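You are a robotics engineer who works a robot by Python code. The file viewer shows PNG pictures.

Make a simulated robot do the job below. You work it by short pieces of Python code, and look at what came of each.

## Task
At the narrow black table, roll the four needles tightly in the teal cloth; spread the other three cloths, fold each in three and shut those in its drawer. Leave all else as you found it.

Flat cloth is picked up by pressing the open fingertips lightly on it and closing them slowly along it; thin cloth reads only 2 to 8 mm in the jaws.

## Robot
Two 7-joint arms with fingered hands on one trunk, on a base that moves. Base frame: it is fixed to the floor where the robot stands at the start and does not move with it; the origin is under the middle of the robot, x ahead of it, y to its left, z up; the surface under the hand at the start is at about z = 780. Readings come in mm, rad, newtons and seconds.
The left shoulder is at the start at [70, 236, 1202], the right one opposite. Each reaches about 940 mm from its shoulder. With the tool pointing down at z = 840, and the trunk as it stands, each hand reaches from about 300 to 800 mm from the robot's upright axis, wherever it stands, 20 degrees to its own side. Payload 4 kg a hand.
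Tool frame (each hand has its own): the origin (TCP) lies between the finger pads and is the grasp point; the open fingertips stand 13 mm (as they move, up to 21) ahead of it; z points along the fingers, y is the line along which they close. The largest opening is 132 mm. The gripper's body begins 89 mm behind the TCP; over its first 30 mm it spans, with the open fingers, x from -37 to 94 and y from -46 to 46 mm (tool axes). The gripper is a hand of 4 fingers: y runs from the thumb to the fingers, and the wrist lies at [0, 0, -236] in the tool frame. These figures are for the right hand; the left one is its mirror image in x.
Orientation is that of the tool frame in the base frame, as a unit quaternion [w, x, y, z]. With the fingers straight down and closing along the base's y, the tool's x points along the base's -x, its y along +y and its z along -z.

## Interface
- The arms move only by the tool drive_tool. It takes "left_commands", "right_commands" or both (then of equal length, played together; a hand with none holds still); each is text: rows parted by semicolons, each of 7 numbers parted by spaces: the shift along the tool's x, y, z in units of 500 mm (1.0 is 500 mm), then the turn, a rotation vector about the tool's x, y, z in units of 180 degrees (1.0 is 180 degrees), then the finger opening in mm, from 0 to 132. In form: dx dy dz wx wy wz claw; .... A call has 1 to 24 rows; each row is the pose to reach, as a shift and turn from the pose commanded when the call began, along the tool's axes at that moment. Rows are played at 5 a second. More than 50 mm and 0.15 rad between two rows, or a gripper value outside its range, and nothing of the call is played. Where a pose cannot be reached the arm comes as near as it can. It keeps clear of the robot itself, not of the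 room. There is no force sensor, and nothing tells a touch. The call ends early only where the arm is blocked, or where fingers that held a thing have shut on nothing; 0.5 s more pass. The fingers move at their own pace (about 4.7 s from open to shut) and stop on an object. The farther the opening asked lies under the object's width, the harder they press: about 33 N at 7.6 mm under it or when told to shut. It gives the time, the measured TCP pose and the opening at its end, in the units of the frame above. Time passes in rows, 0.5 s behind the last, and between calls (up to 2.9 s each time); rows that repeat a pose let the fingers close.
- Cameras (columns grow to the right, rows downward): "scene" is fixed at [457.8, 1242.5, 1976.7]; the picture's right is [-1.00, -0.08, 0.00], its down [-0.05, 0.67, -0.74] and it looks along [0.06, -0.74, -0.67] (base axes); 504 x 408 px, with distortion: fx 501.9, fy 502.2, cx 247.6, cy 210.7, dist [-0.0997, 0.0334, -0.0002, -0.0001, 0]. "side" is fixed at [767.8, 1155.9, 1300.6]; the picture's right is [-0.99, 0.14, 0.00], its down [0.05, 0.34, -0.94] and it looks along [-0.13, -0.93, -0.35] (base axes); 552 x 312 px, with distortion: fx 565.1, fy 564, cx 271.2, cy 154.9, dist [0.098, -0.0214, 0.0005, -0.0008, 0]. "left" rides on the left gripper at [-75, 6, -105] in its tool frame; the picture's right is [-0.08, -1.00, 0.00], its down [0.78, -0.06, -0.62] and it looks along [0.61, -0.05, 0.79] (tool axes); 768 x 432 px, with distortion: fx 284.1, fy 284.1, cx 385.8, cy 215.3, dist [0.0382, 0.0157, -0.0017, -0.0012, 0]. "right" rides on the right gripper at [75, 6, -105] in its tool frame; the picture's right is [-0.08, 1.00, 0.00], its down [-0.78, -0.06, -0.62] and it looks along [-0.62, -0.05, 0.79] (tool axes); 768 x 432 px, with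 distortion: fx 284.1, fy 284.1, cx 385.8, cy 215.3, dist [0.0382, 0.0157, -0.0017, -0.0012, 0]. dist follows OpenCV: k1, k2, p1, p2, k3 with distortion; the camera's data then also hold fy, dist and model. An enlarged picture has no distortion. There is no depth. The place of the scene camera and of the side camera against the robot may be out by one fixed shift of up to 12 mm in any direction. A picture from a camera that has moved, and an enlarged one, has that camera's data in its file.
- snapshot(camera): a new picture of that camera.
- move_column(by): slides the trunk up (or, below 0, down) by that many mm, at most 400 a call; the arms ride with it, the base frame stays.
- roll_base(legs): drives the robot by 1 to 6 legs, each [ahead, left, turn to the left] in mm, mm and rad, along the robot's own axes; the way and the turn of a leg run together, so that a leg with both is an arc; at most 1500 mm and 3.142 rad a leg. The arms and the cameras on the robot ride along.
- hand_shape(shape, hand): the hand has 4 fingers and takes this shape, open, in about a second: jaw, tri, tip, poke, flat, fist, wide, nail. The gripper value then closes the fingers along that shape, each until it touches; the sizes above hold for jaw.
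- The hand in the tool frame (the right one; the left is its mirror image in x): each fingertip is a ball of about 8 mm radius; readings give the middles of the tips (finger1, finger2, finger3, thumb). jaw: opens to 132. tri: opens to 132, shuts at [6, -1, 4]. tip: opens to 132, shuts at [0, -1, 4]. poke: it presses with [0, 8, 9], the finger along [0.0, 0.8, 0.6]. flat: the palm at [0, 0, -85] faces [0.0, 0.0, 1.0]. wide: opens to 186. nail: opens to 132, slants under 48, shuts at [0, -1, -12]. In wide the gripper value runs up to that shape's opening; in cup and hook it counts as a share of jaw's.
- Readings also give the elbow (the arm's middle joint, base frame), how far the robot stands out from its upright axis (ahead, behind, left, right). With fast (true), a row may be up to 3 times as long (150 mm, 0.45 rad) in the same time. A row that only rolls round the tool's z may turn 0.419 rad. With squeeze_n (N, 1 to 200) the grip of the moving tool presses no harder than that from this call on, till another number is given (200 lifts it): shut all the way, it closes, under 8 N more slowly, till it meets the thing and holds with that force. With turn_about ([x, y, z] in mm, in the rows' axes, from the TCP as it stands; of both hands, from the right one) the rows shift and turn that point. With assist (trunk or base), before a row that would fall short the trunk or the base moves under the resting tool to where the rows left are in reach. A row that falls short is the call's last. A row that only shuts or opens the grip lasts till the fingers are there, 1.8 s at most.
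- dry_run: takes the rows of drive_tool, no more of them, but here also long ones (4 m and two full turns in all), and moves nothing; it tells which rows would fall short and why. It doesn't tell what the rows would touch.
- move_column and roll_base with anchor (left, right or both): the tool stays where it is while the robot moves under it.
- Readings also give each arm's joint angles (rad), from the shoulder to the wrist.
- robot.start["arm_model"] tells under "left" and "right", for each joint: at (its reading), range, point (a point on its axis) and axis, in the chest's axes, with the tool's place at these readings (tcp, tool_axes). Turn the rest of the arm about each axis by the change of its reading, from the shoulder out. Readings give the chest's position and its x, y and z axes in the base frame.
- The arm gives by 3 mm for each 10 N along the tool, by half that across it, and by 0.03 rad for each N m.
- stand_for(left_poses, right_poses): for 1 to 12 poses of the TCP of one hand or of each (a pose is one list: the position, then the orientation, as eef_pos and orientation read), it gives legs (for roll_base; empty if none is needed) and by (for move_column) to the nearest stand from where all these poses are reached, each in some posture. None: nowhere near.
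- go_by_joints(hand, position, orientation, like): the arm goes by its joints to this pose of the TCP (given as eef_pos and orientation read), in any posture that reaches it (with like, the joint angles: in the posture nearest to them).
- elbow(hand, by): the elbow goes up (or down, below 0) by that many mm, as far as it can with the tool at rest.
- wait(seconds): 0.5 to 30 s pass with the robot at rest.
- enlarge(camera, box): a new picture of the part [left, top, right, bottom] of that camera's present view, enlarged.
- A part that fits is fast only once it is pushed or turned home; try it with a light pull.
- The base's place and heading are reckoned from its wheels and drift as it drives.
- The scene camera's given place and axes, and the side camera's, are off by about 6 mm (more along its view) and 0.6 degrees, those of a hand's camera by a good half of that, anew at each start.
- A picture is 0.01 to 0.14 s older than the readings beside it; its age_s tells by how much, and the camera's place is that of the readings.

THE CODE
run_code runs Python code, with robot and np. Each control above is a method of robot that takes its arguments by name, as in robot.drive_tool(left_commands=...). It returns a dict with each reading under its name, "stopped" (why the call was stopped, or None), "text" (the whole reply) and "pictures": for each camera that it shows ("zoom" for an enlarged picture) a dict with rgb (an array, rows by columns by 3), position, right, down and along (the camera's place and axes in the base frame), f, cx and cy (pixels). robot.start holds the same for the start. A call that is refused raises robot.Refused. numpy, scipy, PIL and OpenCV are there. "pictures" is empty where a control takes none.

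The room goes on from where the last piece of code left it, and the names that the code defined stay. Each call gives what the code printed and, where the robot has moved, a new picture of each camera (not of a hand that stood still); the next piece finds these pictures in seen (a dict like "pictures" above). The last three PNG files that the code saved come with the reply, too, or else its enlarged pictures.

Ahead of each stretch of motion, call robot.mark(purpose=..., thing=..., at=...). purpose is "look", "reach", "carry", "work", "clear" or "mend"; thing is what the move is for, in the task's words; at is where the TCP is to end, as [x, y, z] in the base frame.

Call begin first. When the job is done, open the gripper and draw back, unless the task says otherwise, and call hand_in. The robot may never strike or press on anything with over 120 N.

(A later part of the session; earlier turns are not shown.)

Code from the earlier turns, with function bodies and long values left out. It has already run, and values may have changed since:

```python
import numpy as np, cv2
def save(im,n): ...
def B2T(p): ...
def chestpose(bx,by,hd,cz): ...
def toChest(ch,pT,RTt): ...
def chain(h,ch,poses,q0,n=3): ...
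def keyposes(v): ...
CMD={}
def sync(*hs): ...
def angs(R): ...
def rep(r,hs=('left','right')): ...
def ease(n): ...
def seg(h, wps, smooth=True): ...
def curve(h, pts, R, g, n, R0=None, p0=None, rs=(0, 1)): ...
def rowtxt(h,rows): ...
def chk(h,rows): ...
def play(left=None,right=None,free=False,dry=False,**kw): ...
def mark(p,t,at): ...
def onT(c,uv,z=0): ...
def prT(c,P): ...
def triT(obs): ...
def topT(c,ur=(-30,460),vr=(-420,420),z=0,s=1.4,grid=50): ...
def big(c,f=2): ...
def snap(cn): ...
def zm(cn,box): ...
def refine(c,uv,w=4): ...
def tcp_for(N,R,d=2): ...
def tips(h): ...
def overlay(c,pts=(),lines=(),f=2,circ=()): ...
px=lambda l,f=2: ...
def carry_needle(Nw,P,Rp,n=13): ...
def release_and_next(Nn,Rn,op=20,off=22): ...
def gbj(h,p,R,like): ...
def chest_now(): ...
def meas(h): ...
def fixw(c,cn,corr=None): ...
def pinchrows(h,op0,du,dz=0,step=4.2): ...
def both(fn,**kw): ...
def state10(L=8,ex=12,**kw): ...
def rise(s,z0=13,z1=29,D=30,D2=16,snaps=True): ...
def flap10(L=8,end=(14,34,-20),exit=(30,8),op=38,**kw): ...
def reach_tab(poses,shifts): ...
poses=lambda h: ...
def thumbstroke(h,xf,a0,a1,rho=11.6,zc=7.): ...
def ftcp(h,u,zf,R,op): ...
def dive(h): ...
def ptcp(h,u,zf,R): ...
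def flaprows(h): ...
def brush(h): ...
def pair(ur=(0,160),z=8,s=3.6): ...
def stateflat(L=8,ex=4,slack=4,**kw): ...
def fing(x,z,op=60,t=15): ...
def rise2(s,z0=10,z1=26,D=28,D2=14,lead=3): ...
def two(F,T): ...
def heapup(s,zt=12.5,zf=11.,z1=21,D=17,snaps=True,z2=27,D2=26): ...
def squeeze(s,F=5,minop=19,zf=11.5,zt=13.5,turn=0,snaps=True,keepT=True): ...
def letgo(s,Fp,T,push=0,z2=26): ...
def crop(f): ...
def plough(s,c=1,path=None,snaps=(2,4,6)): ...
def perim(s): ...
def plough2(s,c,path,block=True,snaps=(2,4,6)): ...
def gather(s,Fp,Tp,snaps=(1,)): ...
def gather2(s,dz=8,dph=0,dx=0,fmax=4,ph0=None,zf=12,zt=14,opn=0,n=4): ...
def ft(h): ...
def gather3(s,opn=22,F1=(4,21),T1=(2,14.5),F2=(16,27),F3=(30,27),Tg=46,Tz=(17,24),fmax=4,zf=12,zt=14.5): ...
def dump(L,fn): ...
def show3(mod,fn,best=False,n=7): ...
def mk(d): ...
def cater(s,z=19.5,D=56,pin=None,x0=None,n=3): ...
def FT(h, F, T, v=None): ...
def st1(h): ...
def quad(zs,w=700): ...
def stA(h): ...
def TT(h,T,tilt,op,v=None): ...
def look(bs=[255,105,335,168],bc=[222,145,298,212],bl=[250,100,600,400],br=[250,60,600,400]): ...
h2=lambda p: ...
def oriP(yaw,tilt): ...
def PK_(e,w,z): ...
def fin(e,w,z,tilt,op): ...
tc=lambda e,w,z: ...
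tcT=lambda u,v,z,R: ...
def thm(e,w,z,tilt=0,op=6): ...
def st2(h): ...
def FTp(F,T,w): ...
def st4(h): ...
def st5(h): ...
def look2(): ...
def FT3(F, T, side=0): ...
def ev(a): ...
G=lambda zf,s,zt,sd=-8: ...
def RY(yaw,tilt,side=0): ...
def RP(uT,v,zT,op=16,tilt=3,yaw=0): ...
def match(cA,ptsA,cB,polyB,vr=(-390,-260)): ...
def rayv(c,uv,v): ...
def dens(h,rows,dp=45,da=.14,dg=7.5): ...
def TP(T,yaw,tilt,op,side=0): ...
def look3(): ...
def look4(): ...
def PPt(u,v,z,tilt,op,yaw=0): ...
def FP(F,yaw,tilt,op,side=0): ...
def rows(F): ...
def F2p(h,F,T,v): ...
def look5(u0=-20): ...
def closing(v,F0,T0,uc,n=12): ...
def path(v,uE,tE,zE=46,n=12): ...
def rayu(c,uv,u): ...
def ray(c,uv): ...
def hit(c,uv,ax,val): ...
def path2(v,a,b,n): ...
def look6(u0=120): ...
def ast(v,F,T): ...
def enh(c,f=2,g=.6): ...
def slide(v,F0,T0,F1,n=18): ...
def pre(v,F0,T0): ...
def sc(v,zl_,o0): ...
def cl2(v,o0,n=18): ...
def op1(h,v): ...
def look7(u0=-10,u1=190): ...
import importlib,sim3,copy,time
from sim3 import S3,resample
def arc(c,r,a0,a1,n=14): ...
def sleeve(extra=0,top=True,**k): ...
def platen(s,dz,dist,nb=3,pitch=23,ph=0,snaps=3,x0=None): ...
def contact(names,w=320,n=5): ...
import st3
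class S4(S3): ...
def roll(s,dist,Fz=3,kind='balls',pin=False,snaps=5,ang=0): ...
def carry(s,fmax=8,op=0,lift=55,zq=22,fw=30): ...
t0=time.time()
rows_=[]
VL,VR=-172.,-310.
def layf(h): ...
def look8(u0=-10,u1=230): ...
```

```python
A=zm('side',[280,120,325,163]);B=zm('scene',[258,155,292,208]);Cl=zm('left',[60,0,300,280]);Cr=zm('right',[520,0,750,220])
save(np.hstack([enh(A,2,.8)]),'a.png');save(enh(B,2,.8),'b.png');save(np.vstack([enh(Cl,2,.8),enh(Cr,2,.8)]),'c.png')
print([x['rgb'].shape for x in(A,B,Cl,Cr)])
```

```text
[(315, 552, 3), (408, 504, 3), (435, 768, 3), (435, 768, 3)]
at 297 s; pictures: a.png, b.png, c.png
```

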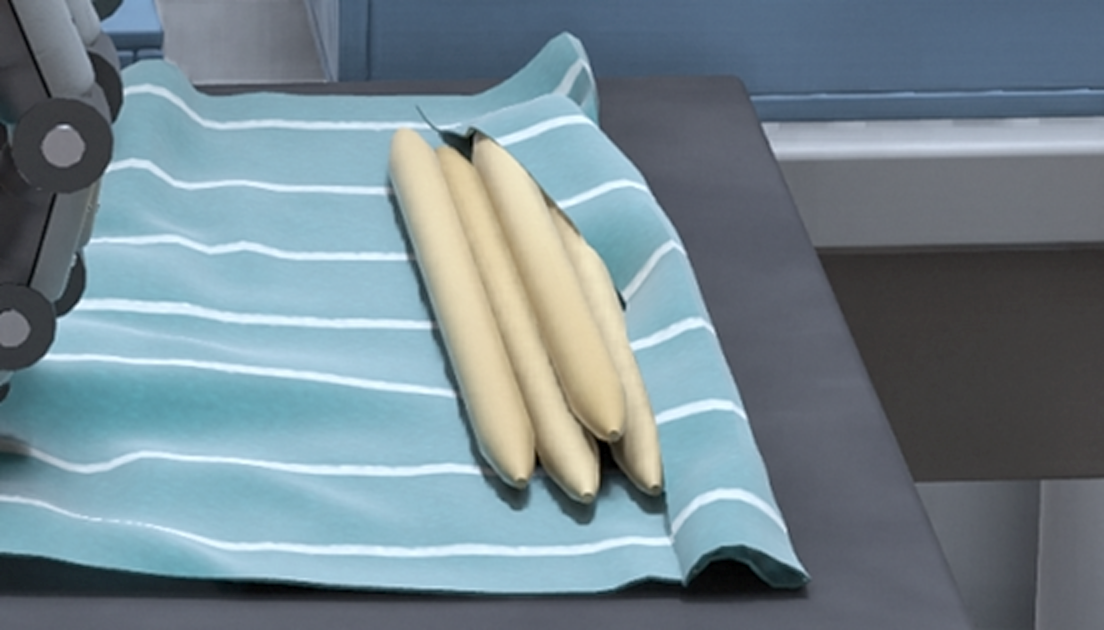

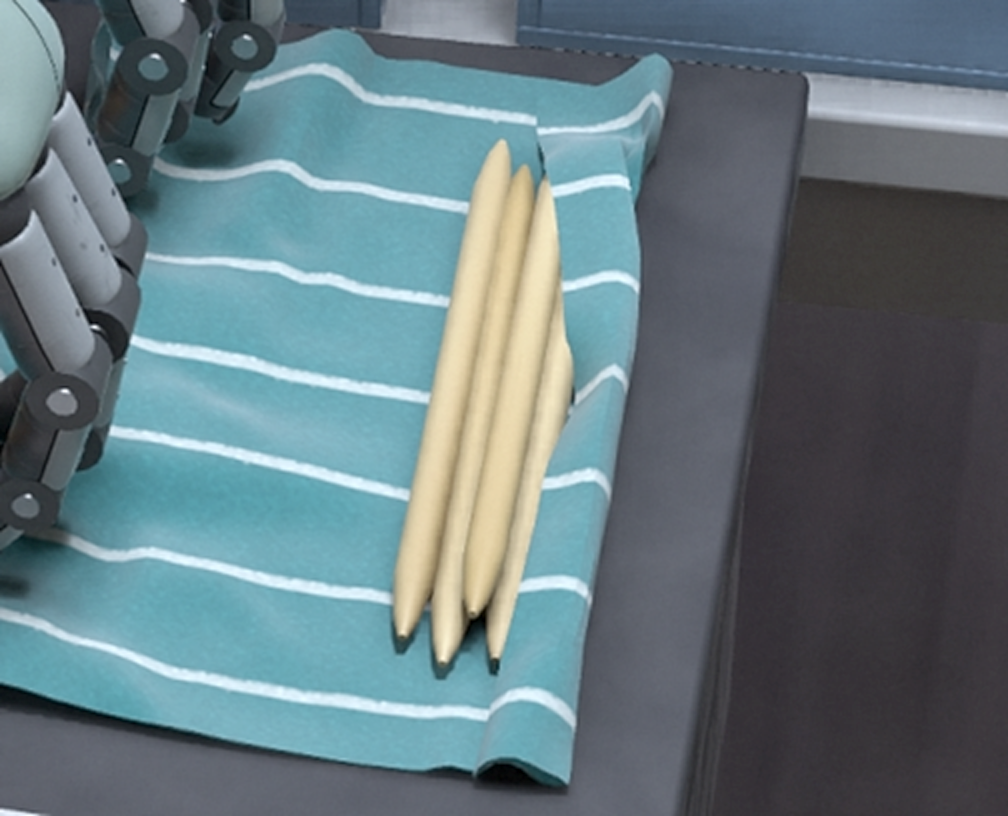

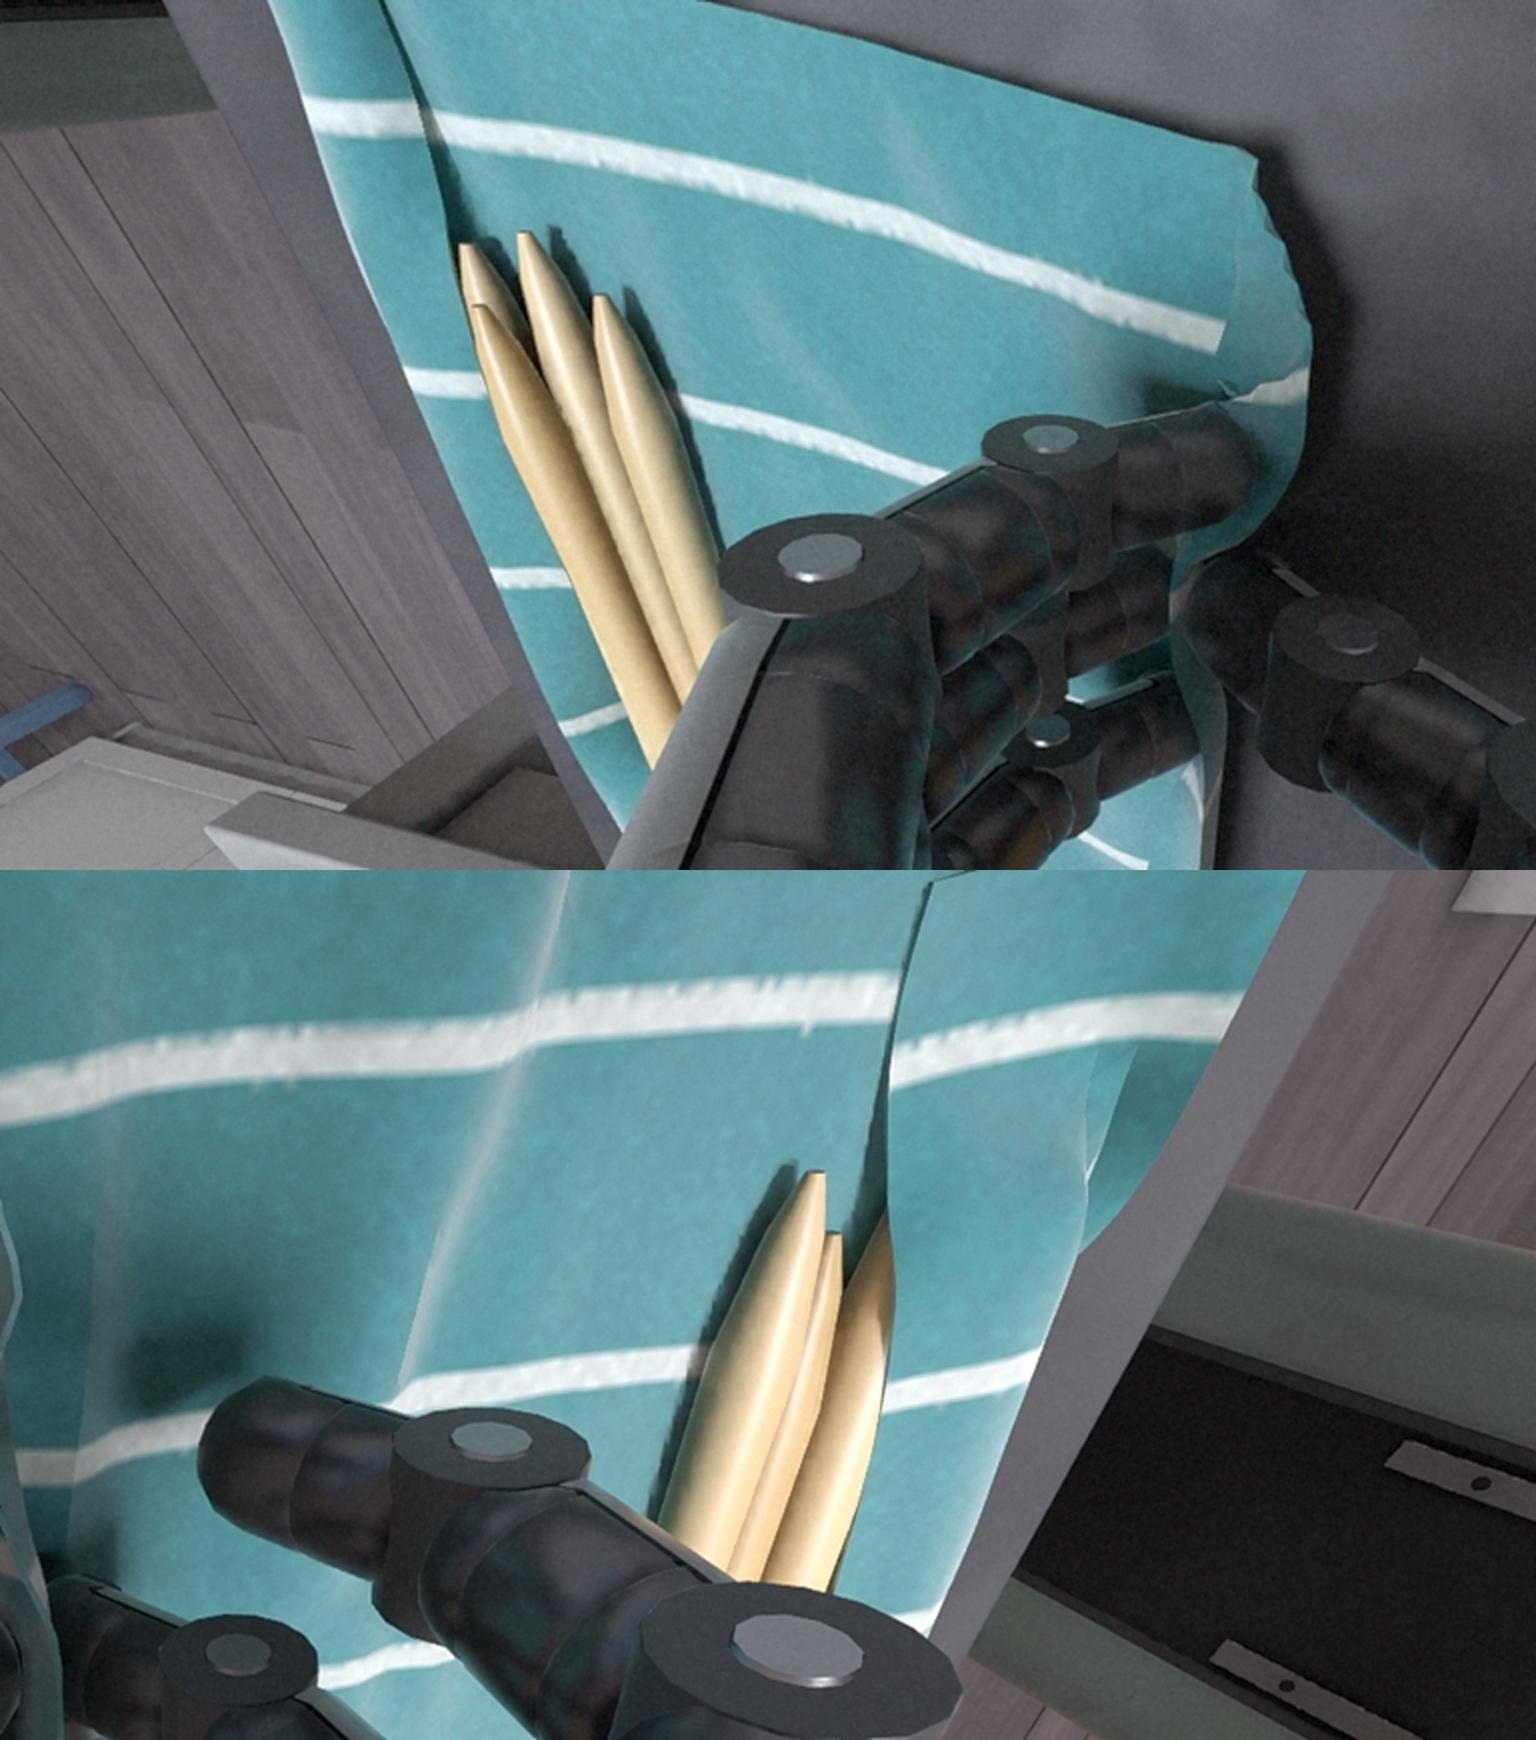

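```python
sv=[-122,-162,-202,-238,-277,-315,-352]
pa=[(722,490),(725,405),(700,322),(672,243),(635,183),(578,118),(583,62)];pb=[(527,693),(565,580),(590,475),(615,368),(615,275),(625,180),(655,96)]
for v,a,b in zip(sv,pa,pb): print(v,triT([(A,h2(a)),(B,h2(b))]),hit(A,h2(a),1,v),hit(B,h2(b),1,v))
print('left tips')
for a,b,c in [((521,483),(402,636),(600,295)),((588,497),(442,661),(527,233)),((613,434),(474,614),(480,306)),((656,488),(494,659),(467,244))]:
    print(triT([(A,h2(a)),(B,h2(b)),(Cl,h2(c))]))
print('right tips')
for b,c in [((502,141),(818,1171-870)),((525,166),(834,1233-870))]:
    print(triT([(B,h2(b)),(Cr,h2(c))]))
print('stripe ends at hem');
for b in [(487,713),(520,587),(541,484),(574,403),(562,287),(553,191),(538,130)]: print(hit(B,h2(b),2,10))
print('rear outline')
for b in [(568,784),(577,722),(589,592),(609,495),(626,387),(638,290),(640,220),(660,150),(672,70)]: print(hit(B,h2(b),2,3),hit(B,h2(b),2,10))
print('floor stripes',[hit(B,h2(b),2,1) for b in[(300,695),(300,583),(300,473),(300,377),(330,283),(400,197),(450,112)]])
```

```text
-122 (array([  38.7, -122.9,   12.4]), [0.4, 0.4]) [  39.1 -122.    13. ] [  38.3 -122.    13. ]
-162 (array([  33.9, -162.9,   13.9]), [0.6, 0.6]) [  33.5 -162.    13.9] [  34.3 -162.    15. ]
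-202 (array([  33. , -201.5,   15.6]), [0.1, 0.1]) [  32.8 -202.    15.4] [  33.2 -202.    15.3]
-238 (array([  32.4, -243.7,   16.1]), [0.4, 0.4]) [  33.5 -238.    18.2] [  31.6 -238.    20.3]
-277 (array([  35.8, -279.6,   16.5]), [0.6, 0.6]) [  35.7 -277.    17. ] [  36.1 -277.    18.8]
-315 (array([  39.9, -323.3,   14.4]), [1.4, 1.4]) [  42.2 -315.    17.8] [  38.1 -315.    19.8]
-352 (array([  35.7, -358.7,   15. ]), [0.5, 0.5]) [  37.  -352.    17.4] [  34.7 -352.    19.6]
left tips
(array([  71.5, -144.4,    5.9]), [0.8, 1.3, 2.0])
(array([  60.9, -136.7,    5.8]), [1.0, 1.4, 2.4])
(array([  55.1, -146.7,   13.3]), [1.2, 1.4, 2.3])
(array([  48.7, -139.7,    5.9]), [1.1, 1.1, 2.2])
right tips
(array([  72.7, -344.2,    6.4]), [0.3, 0.3])
(array([  65.8, -336. ,    5.1]), [0.4, 0.4])
stripe ends at hem
[  46.9 -116.8   10. ]
[  45.1 -163.7   10. ]
[  45.  -203.2   10. ]
[  40.9 -235.7   10. ]
[  49.5 -281.5   10. ]
[  56.6 -320.6   10. ]
[  63.5 -345.7   10. ]
rear outline
[  25.9 -102.9    3. ] [ 25.2 -94.9  10. ]
[  26.5 -125.2    3. ] [  25.8 -117.    10. ]
[  29.4 -173.     3. ] [  28.7 -164.5   10. ]
[  29.  -210.3    3. ] [  28.3 -201.7   10. ]
[  29.9 -253.     3. ] [  29.1 -244.1   10. ]
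[  31.4 -292.4    3. ] [  30.7 -283.3   10. ]
[  34.3 -321.4    3. ] [  33.5 -312.1   10. ]
[  32.6 -351.8    3. ] [  31.9 -342.3   10. ]
[  33.5 -386.8    3. ] [  32.7 -377.2   10. ]
floor stripes [array([  92.3, -126.5,    1. ]), array([  98.3, -167.4,    1. ]), array([ 104.5, -209. ,    1. ]), array([ 110.1, -246.4,    1. ]), array([ 108.2, -285.3,    1. ]), array([  95.8, -323.8,    1. ]), array([  88.1, -362. ,    1. ])]
at 297 s; pictures: none, as the robot has not moved
```

```python
src2=r'''
from st3 import *
import st3
def par2(rs):
    U=rs.uniform;return dict(L=U(9,15),t=U(1.3,2.2),mcc=U(.4,.9),mcn=U(.3,.8),mnn=U(.2,.6),mf=U(.8,1.3),mt=U(.2,.5),ky=U(.12,.3),wn=.1)
def now(rs,kind):
    k=par2(rs);t=k['t'];z=5+t;st3.LEN=222
    nd=[(49.2,z),(60.3,z),(70.5,z),(54.75,z+8.4)]
    P={'L':[(44,1.7*t),(41,10),(34,14),(30,10),(27.5,t/2+.5),(31,t/2),(36,6),(39,6),(42.5,t/2)],
       'M':[(42.5,3.5),(38,11),(33,16.5),(29.5,10),(29,4),(32,t/2)],
       'R':[(53,z+14.2+t/2),(48,z+11.5),(39,15.5),(33,10),(32,4),(35,t/2)]}[kind]+[(300,t/2)]
    s=build(P,nd,k,5.,pre=11);return s
def strokeA(s,K,fmax=4,snap=False,off=(0,0),b=0):
    K=np.array(K,float)+[b+off[0],off[1],b+off[0],off[1]];s.Fm=0
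    s.D=np.hypot(*(K[0,2:]-K[0,:2]));top=K[0]+[0,14,0,14];s.h=hand(top[:2],top[2:]);drive(s,top,K[0],fmax,1.2,zmin=.0)
    Fm=0
    for A,B in zip(K[:-1],K[1:]):
        drive(s,A,B,fmax,zmin=0.);Fm=max(Fm,s.Fm)
        if snap:s.snap()
    drive(s,K[-1],K[-1]+[0,16,5,16],fmax,1.2);s.drop();s.rest(20)
    if snap:s.snap('free')
    return Fm
'''
open('st4.py','w').write(src2)
import st4;importlib.reload(st4)
K=[(16,11.5,86,11),(40,12,86,11),(46,22,86,11),(58,29,88,11),(80,23,125,11),(110,20,145,11)]
t0=time.time();rows_=[]
for seed,kind in((0,'L'),(1,'L'),(2,'M'),(3,'M'),(4,'R'),(5,'R')):
    s=st4.now(np.random.RandomState(seed),kind);s.snap(kind)
    st4.strokeA(s,K,snap=True);rows_.append(s.frames)
save(sim3.sheet(rows_),'sim.png');print(time.time()-t0)
```

```text
5.238231658935547
at 297 s; pictures: sim.png
```

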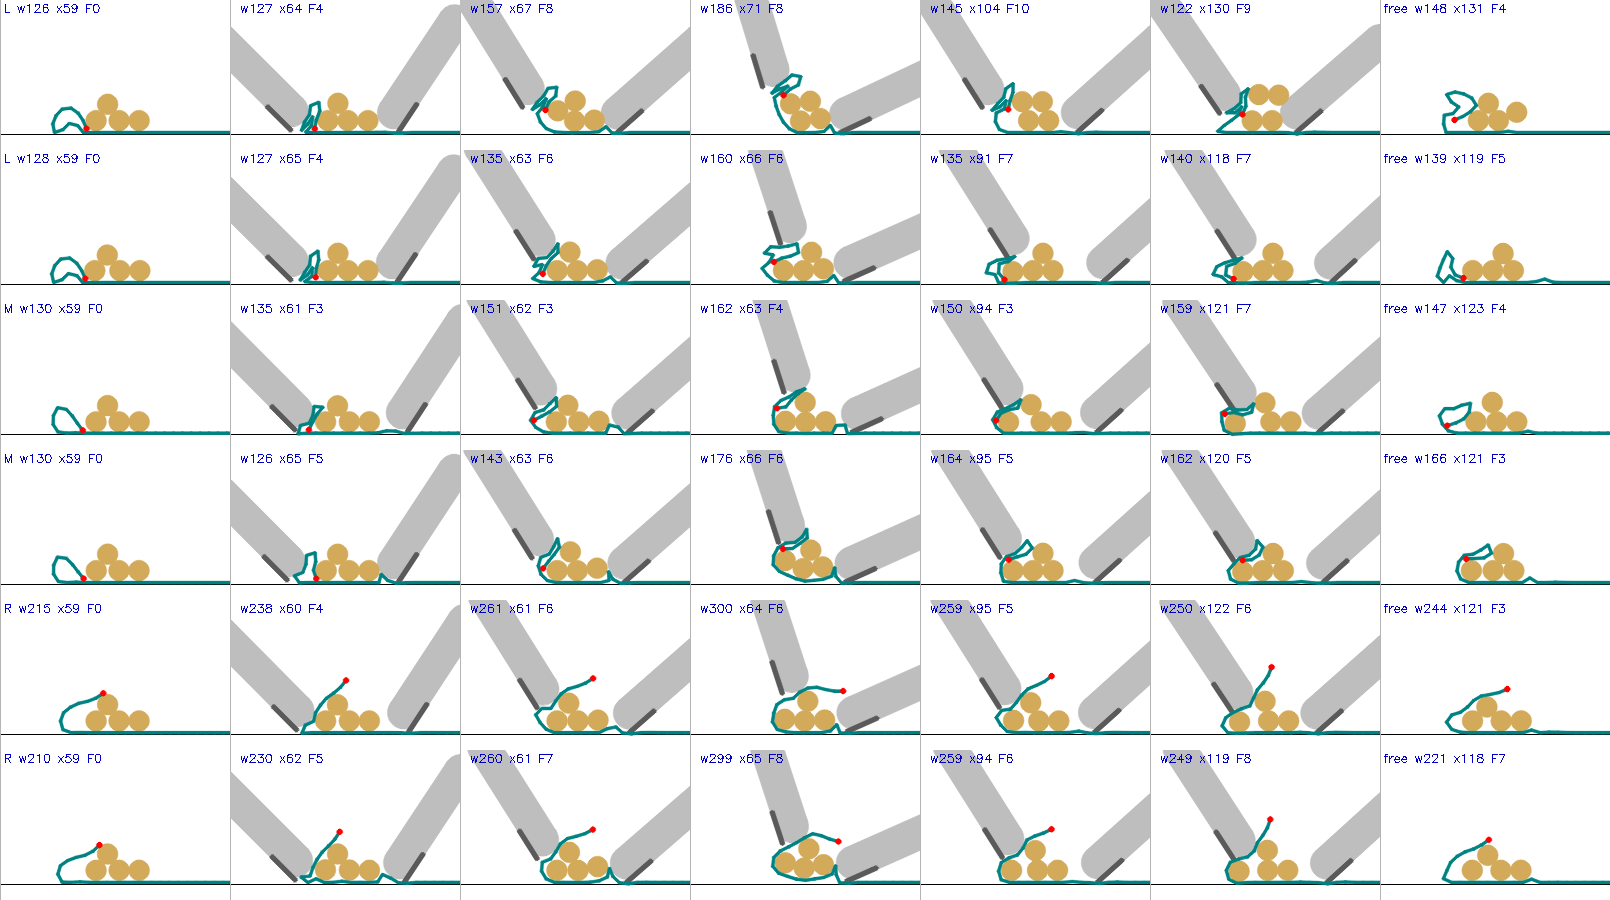

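```python
V2={'left':-165.,'right':-315.}
def rel(h):
    v=CMD[h][0][1];v2=V2[h];rows=[]
    for u,z,t,o,k in[(174,19,-14,6,0),(174,19,-14,12,0),(174,21,-14,18,0),(174,28,-13,23,0),(172,42,-12,28,.1),(160,56,-10,33,.25),(138,60,-8,38,.45),(112,56,-6,42,.65),(90,48,-5,45,.85),(76,41,-5,46,1),(71,36,-5,46,1)]:
        rows.append(PPt(u,v+(v2-v)*k,z,t,o))
    return rows
play(left=rel('left'),right=rel('right'),dry=True)
mark('reach','teal cloth',rel('left')[-1][0])
r=both(rel);print(tips('left').round(1),tips('right').round(1));look8()
```

```text
{'left': array([26.52 ,  0.035]), 'right': array([26.502,  0.035])} 11
every row is in reach
left fingertips at the last pose, as now bent (base frame): [[498.0, -164.0, 835.0], [488.0, -187.0, 833.0], [492.0, -210.0, 835.0], [505.0, -188.0, 835.0]]
right fingertips at the last pose, as now bent (base frame): [[455.0, -358.0, 836.0], [478.0, -337.0, 833.0], [488.0, -315.0, 836.0], [494.0, -338.0, 836.0]]
left t=300.4 [  70.9 -164.9   40.9] {'tilt': -4.9, 'side': -0.0, 'yaw': 179.8} open 45.1 err [ 0.4  0.1 -0.2] q [ 1.87  0.26 -2.1   1.98 -1.03  0.18  0.32]
right t=300.4 [  70.6 -315.6   39.9] {'tilt': -4.9, 'side': 0.1, 'yaw': 180.0} open 45.1 err [ 0.2 -0.6 -1.2] q [ 1.78  0.4  -2.    1.89 -1.22  0.15 -0.35]
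[[  39.4 -141.4   37. ]
 [  39.7 -165.1   37.6]
 [  39.3 -188.1   39.3]
 [ 102.4 -164.8   33.8]] [[  39.5 -338.2   37.6]
 [  39.1 -315.7   37.9]
 [  39.6 -293.7   36.6]
 [ 101.7 -315.4   32.3]]
at 300 s; pictures: scene, right, left, side, z.png, pair.png
```

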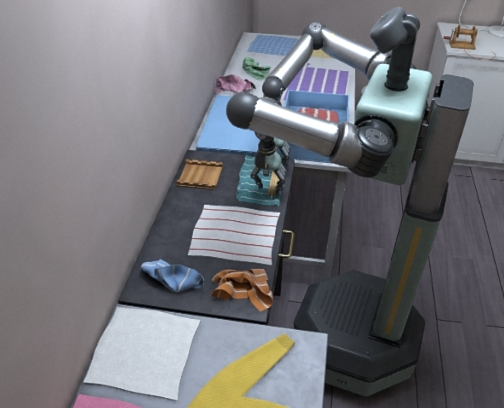

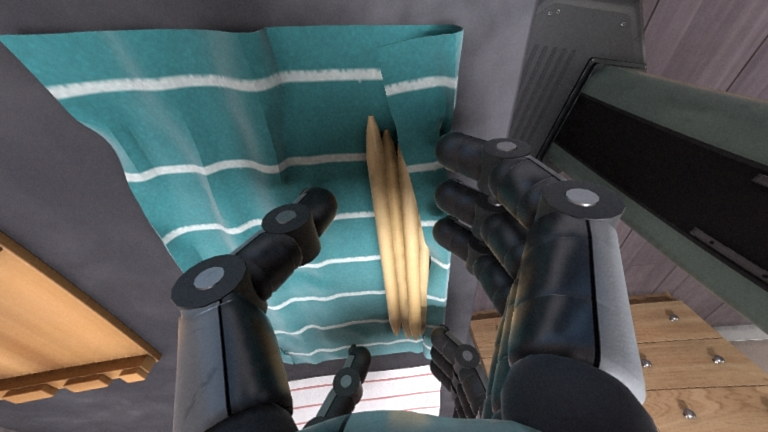

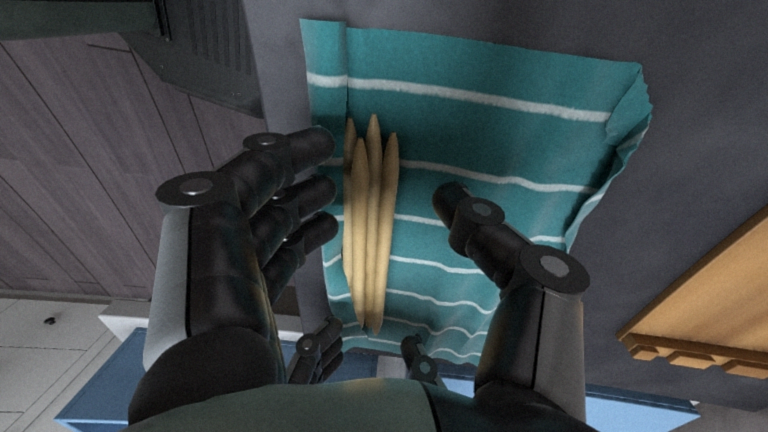

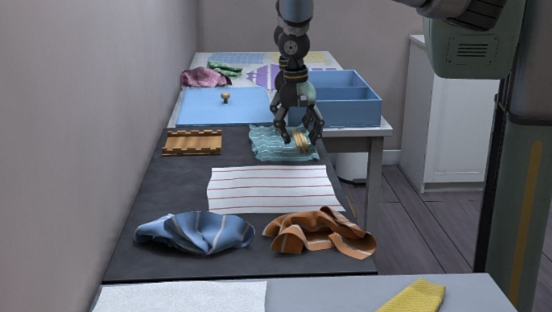

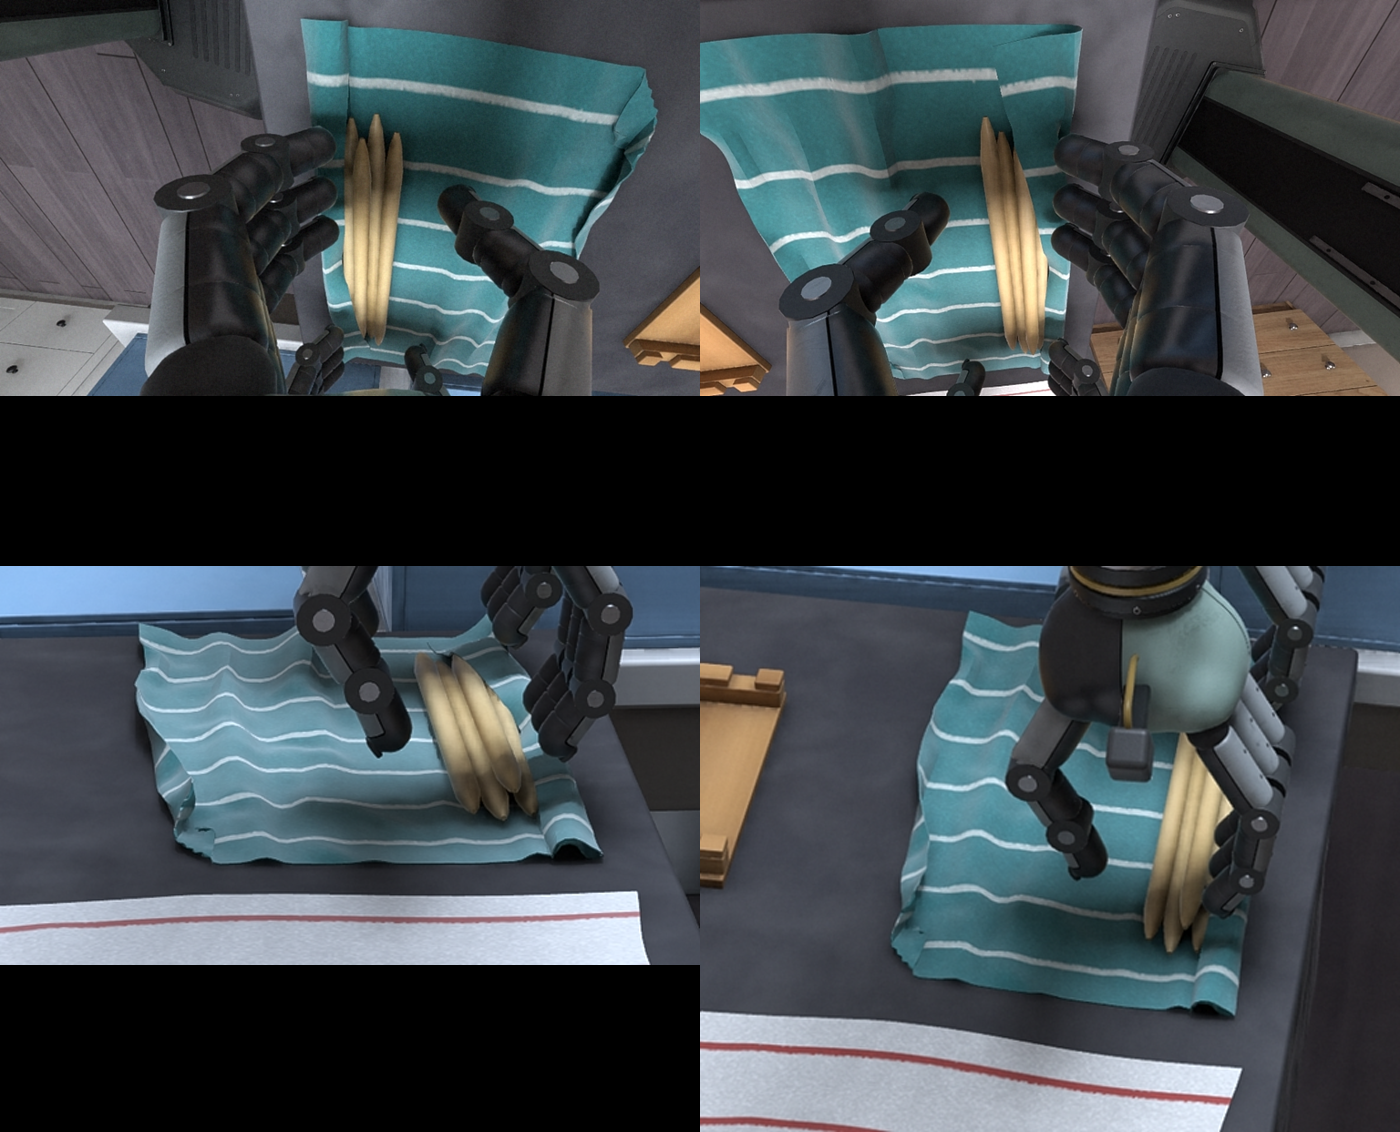

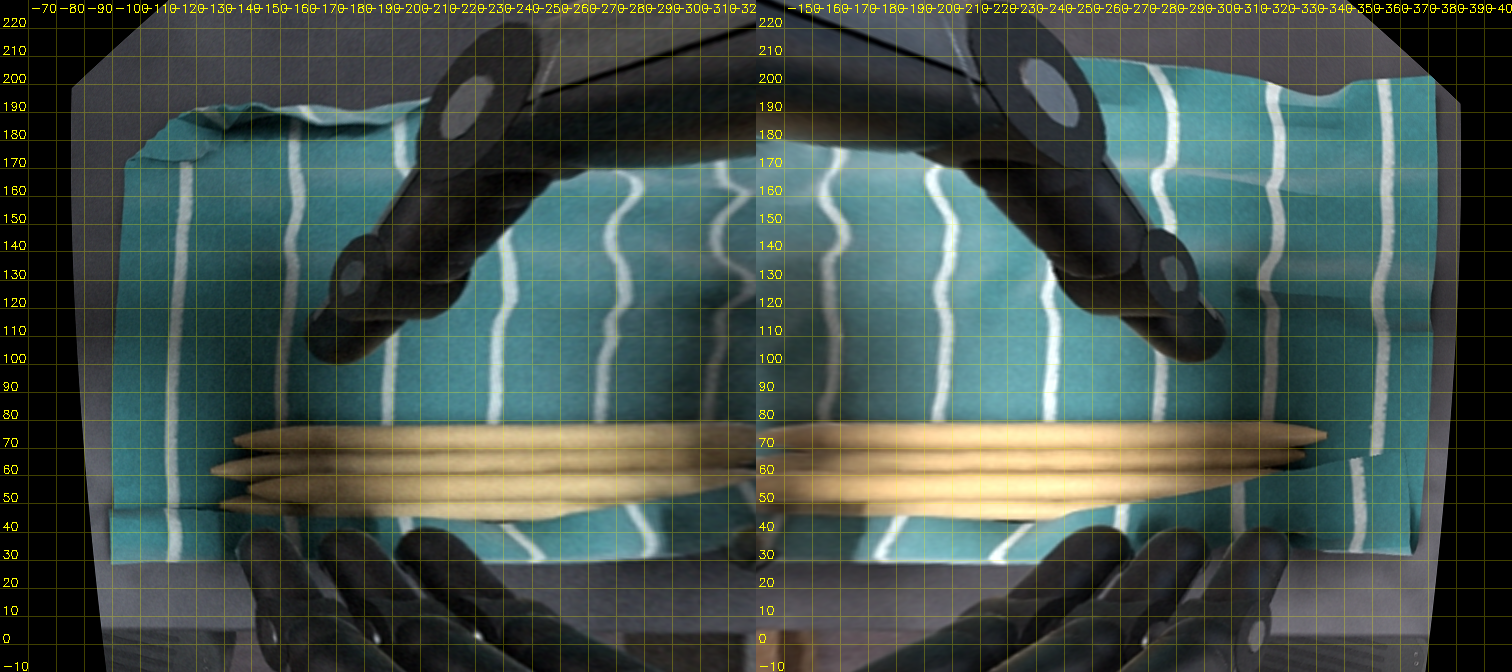

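```python
def m4(h):
    v=V2[h];d=0 if h=='left' else 2.5
    F=[(40+d,30),(40+d,24.5),(39.5+d,20+d*.6),(37+d,16+d),(33+d*.6,13),(28,11.8),(22.5,11.4),(17,11.2),(11.5,11),(6,11)]
    T=[(101,22),(100,14),(100,12),(100,11.8),(100,11.8)]+[(100,11.8)]*5
    return ast(v,F,T)
print([round(x[2]) for x in m4('left')])
mark('work','teal cloth',m4('left')[-1][0])
r=both(m4);print(tips('left').round(1),tips('right').round(1));look7(-20,200)
```

```text
[44, 43, 43, 45, 49, 54, 59, 65, 70, 76]
left t=302.9 [  52.1 -165.1   16.7] {'tilt': -0.2, 'side': 0.1, 'yaw': 179.9} open 75.3 err [ 0.1 -0.1  0.8] q [ 1.83  0.22 -2.12  2.05 -1.02  0.02  0.42]
right t=302.9 [  52.8 -315.2   17.1] {'tilt': -0.3, 'side': 0.3, 'yaw': -179.9} open 78.6 err [ 0.8 -0.2  1.2] q [ 1.73  0.45 -2.01  2.   -1.17 -0.01 -0.29]
[[   1.4 -141.7   13.1]
 [   2.2 -165.1   13.1]
 [   7.  -187.8   12.1]
 [  99.  -165.    13.4]] [[   6.8 -337.6   12.4]
 [   1.7 -314.8   12.5]
 [   0.5 -291.8   12.4]
 [  99.1 -315.8   12.5]]
at 304 s; pictures: scene, right, left, side, z.png, pair.png
```

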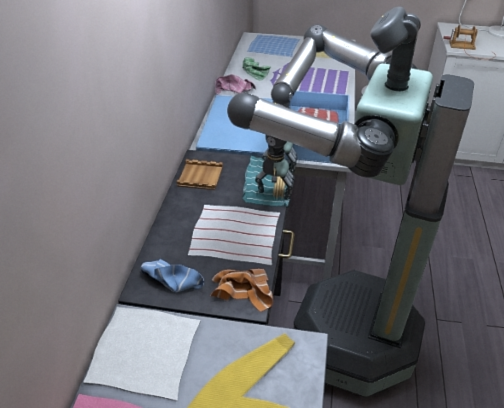

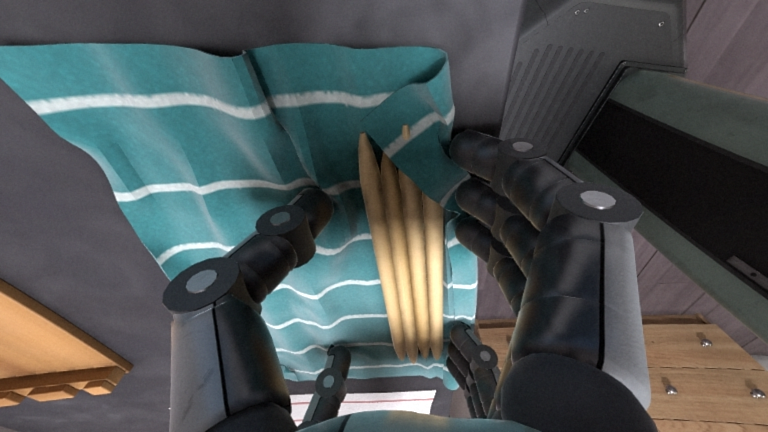

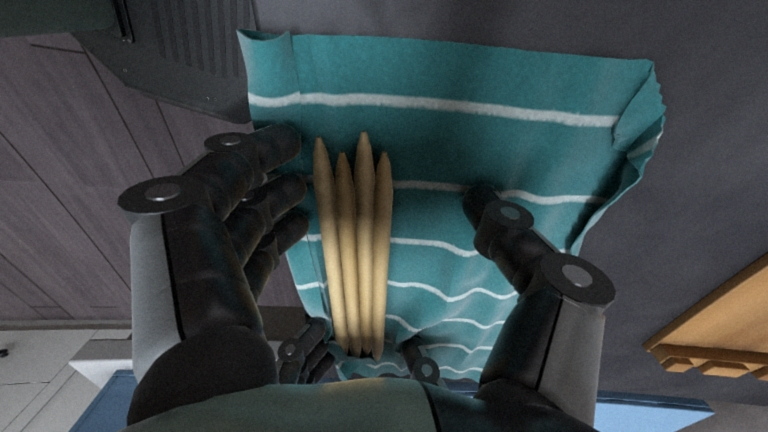

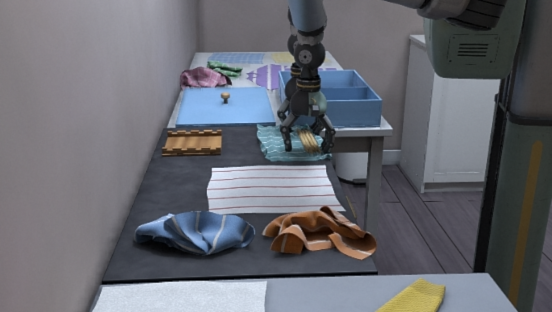

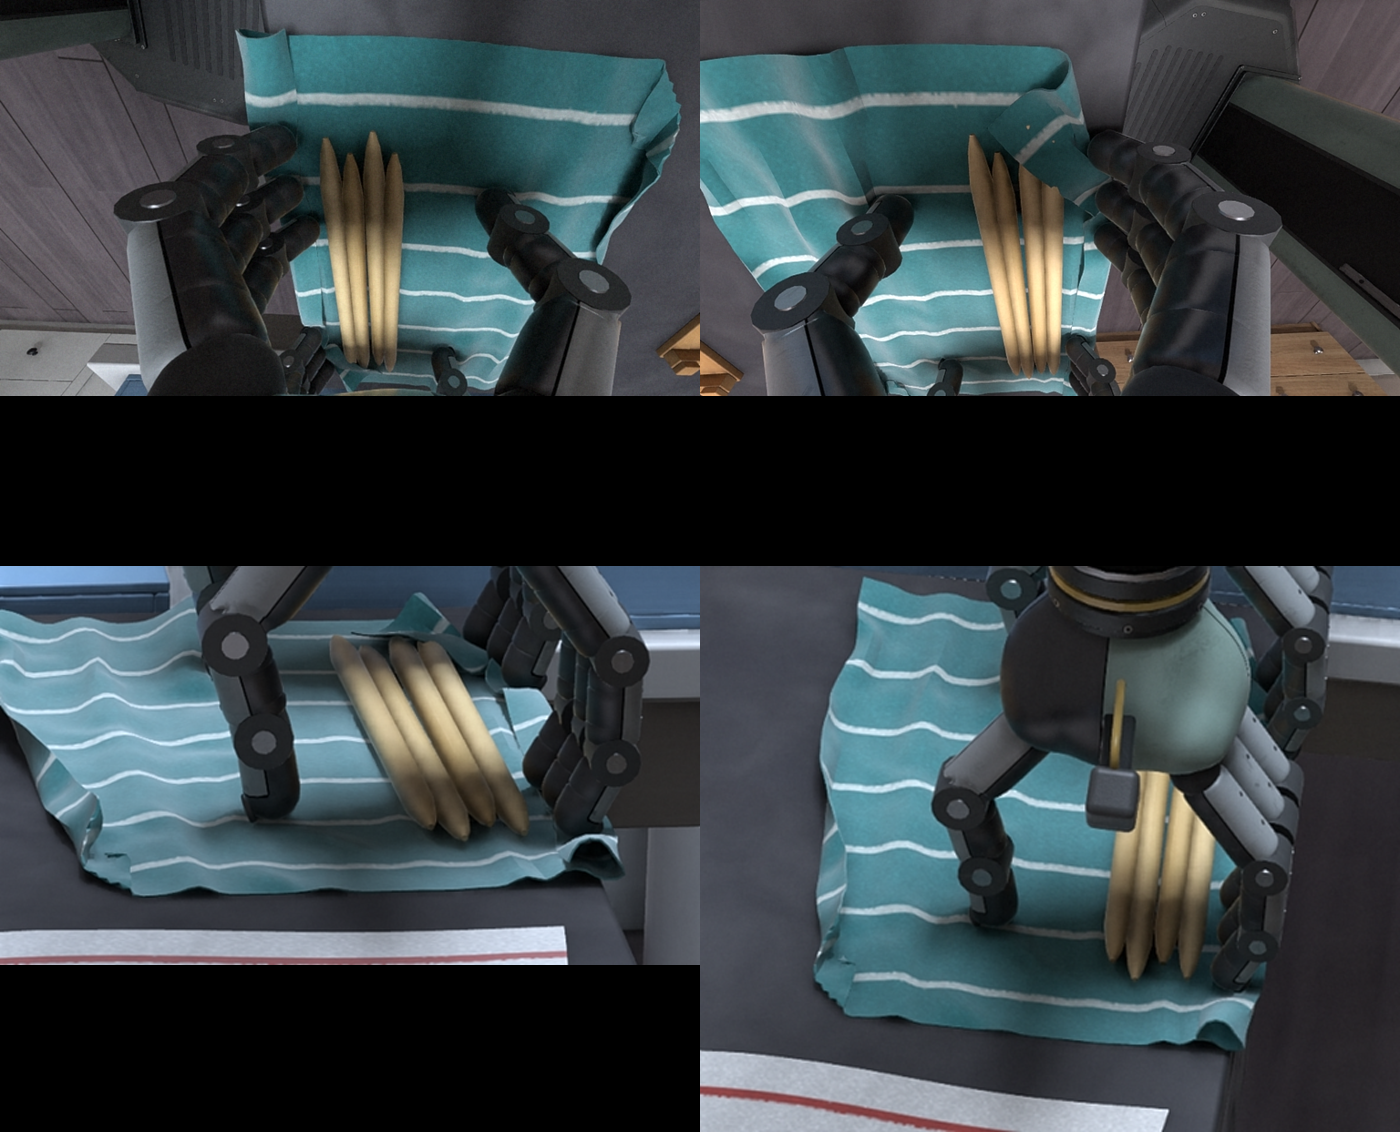

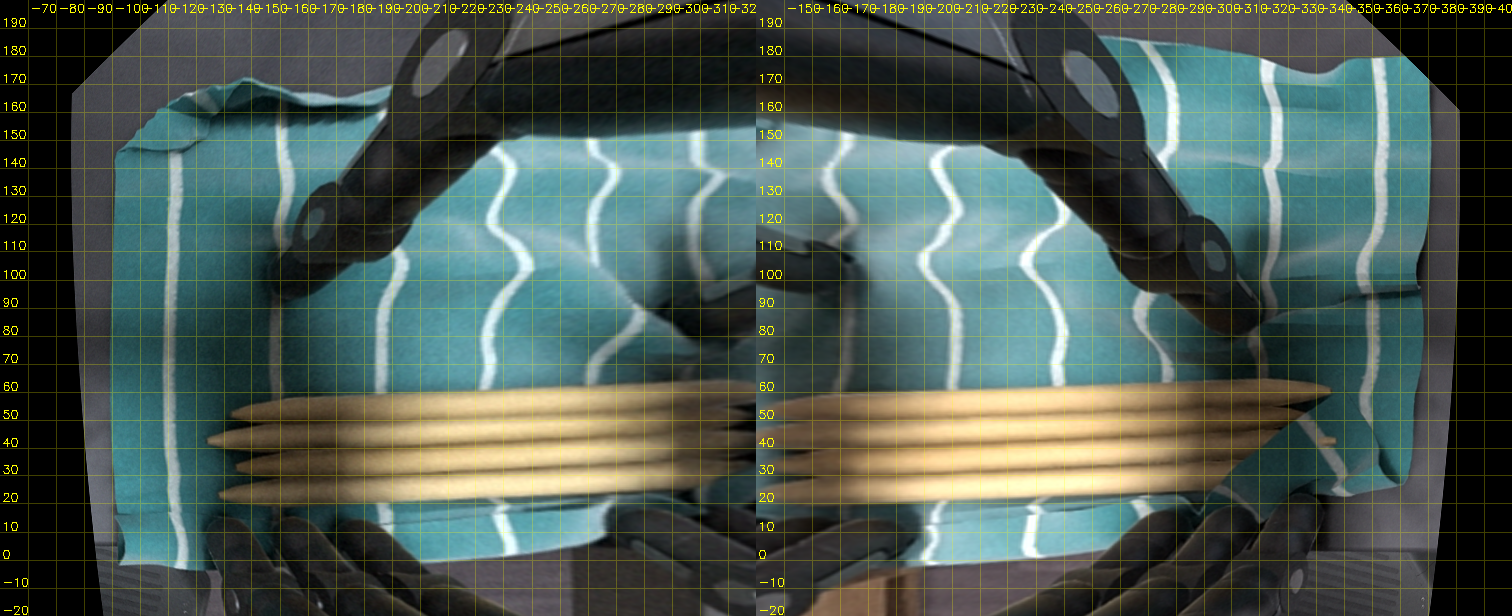

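```python
A=zm('side',[272,132,332,166]);B=zm('scene',[250,175,300,215]);Cl=zm('left',[215,15,400,240]);Cr=zm('right',[340,30,540,330])
A2=enh(A,2.5,.7).copy()
for p in list(tips('left')):
    for dz in(0,):
        q=prT(A,p)[0]*2.5;rad=np.linalg.norm(prT(A,p+[8,0,0])[0]*2.5-q);cv2.circle(A2,tuple(int(x) for x in q),int(rad),(255,255,0),1)
    q=prT(A,[p[0],p[1],0])[0]*2.5;cv2.drawMarker(A2,tuple(int(x) for x in q),(255,0,0),0,12,1)
save(A2,'a.png');save(enh(B,2,.7),'b.png');save(np.vstack([enh(Cl,2,.7),enh(Cr,2,.7)]),'c.png')
```

```text
at 304 s; pictures: a.png, b.png, c.png
```

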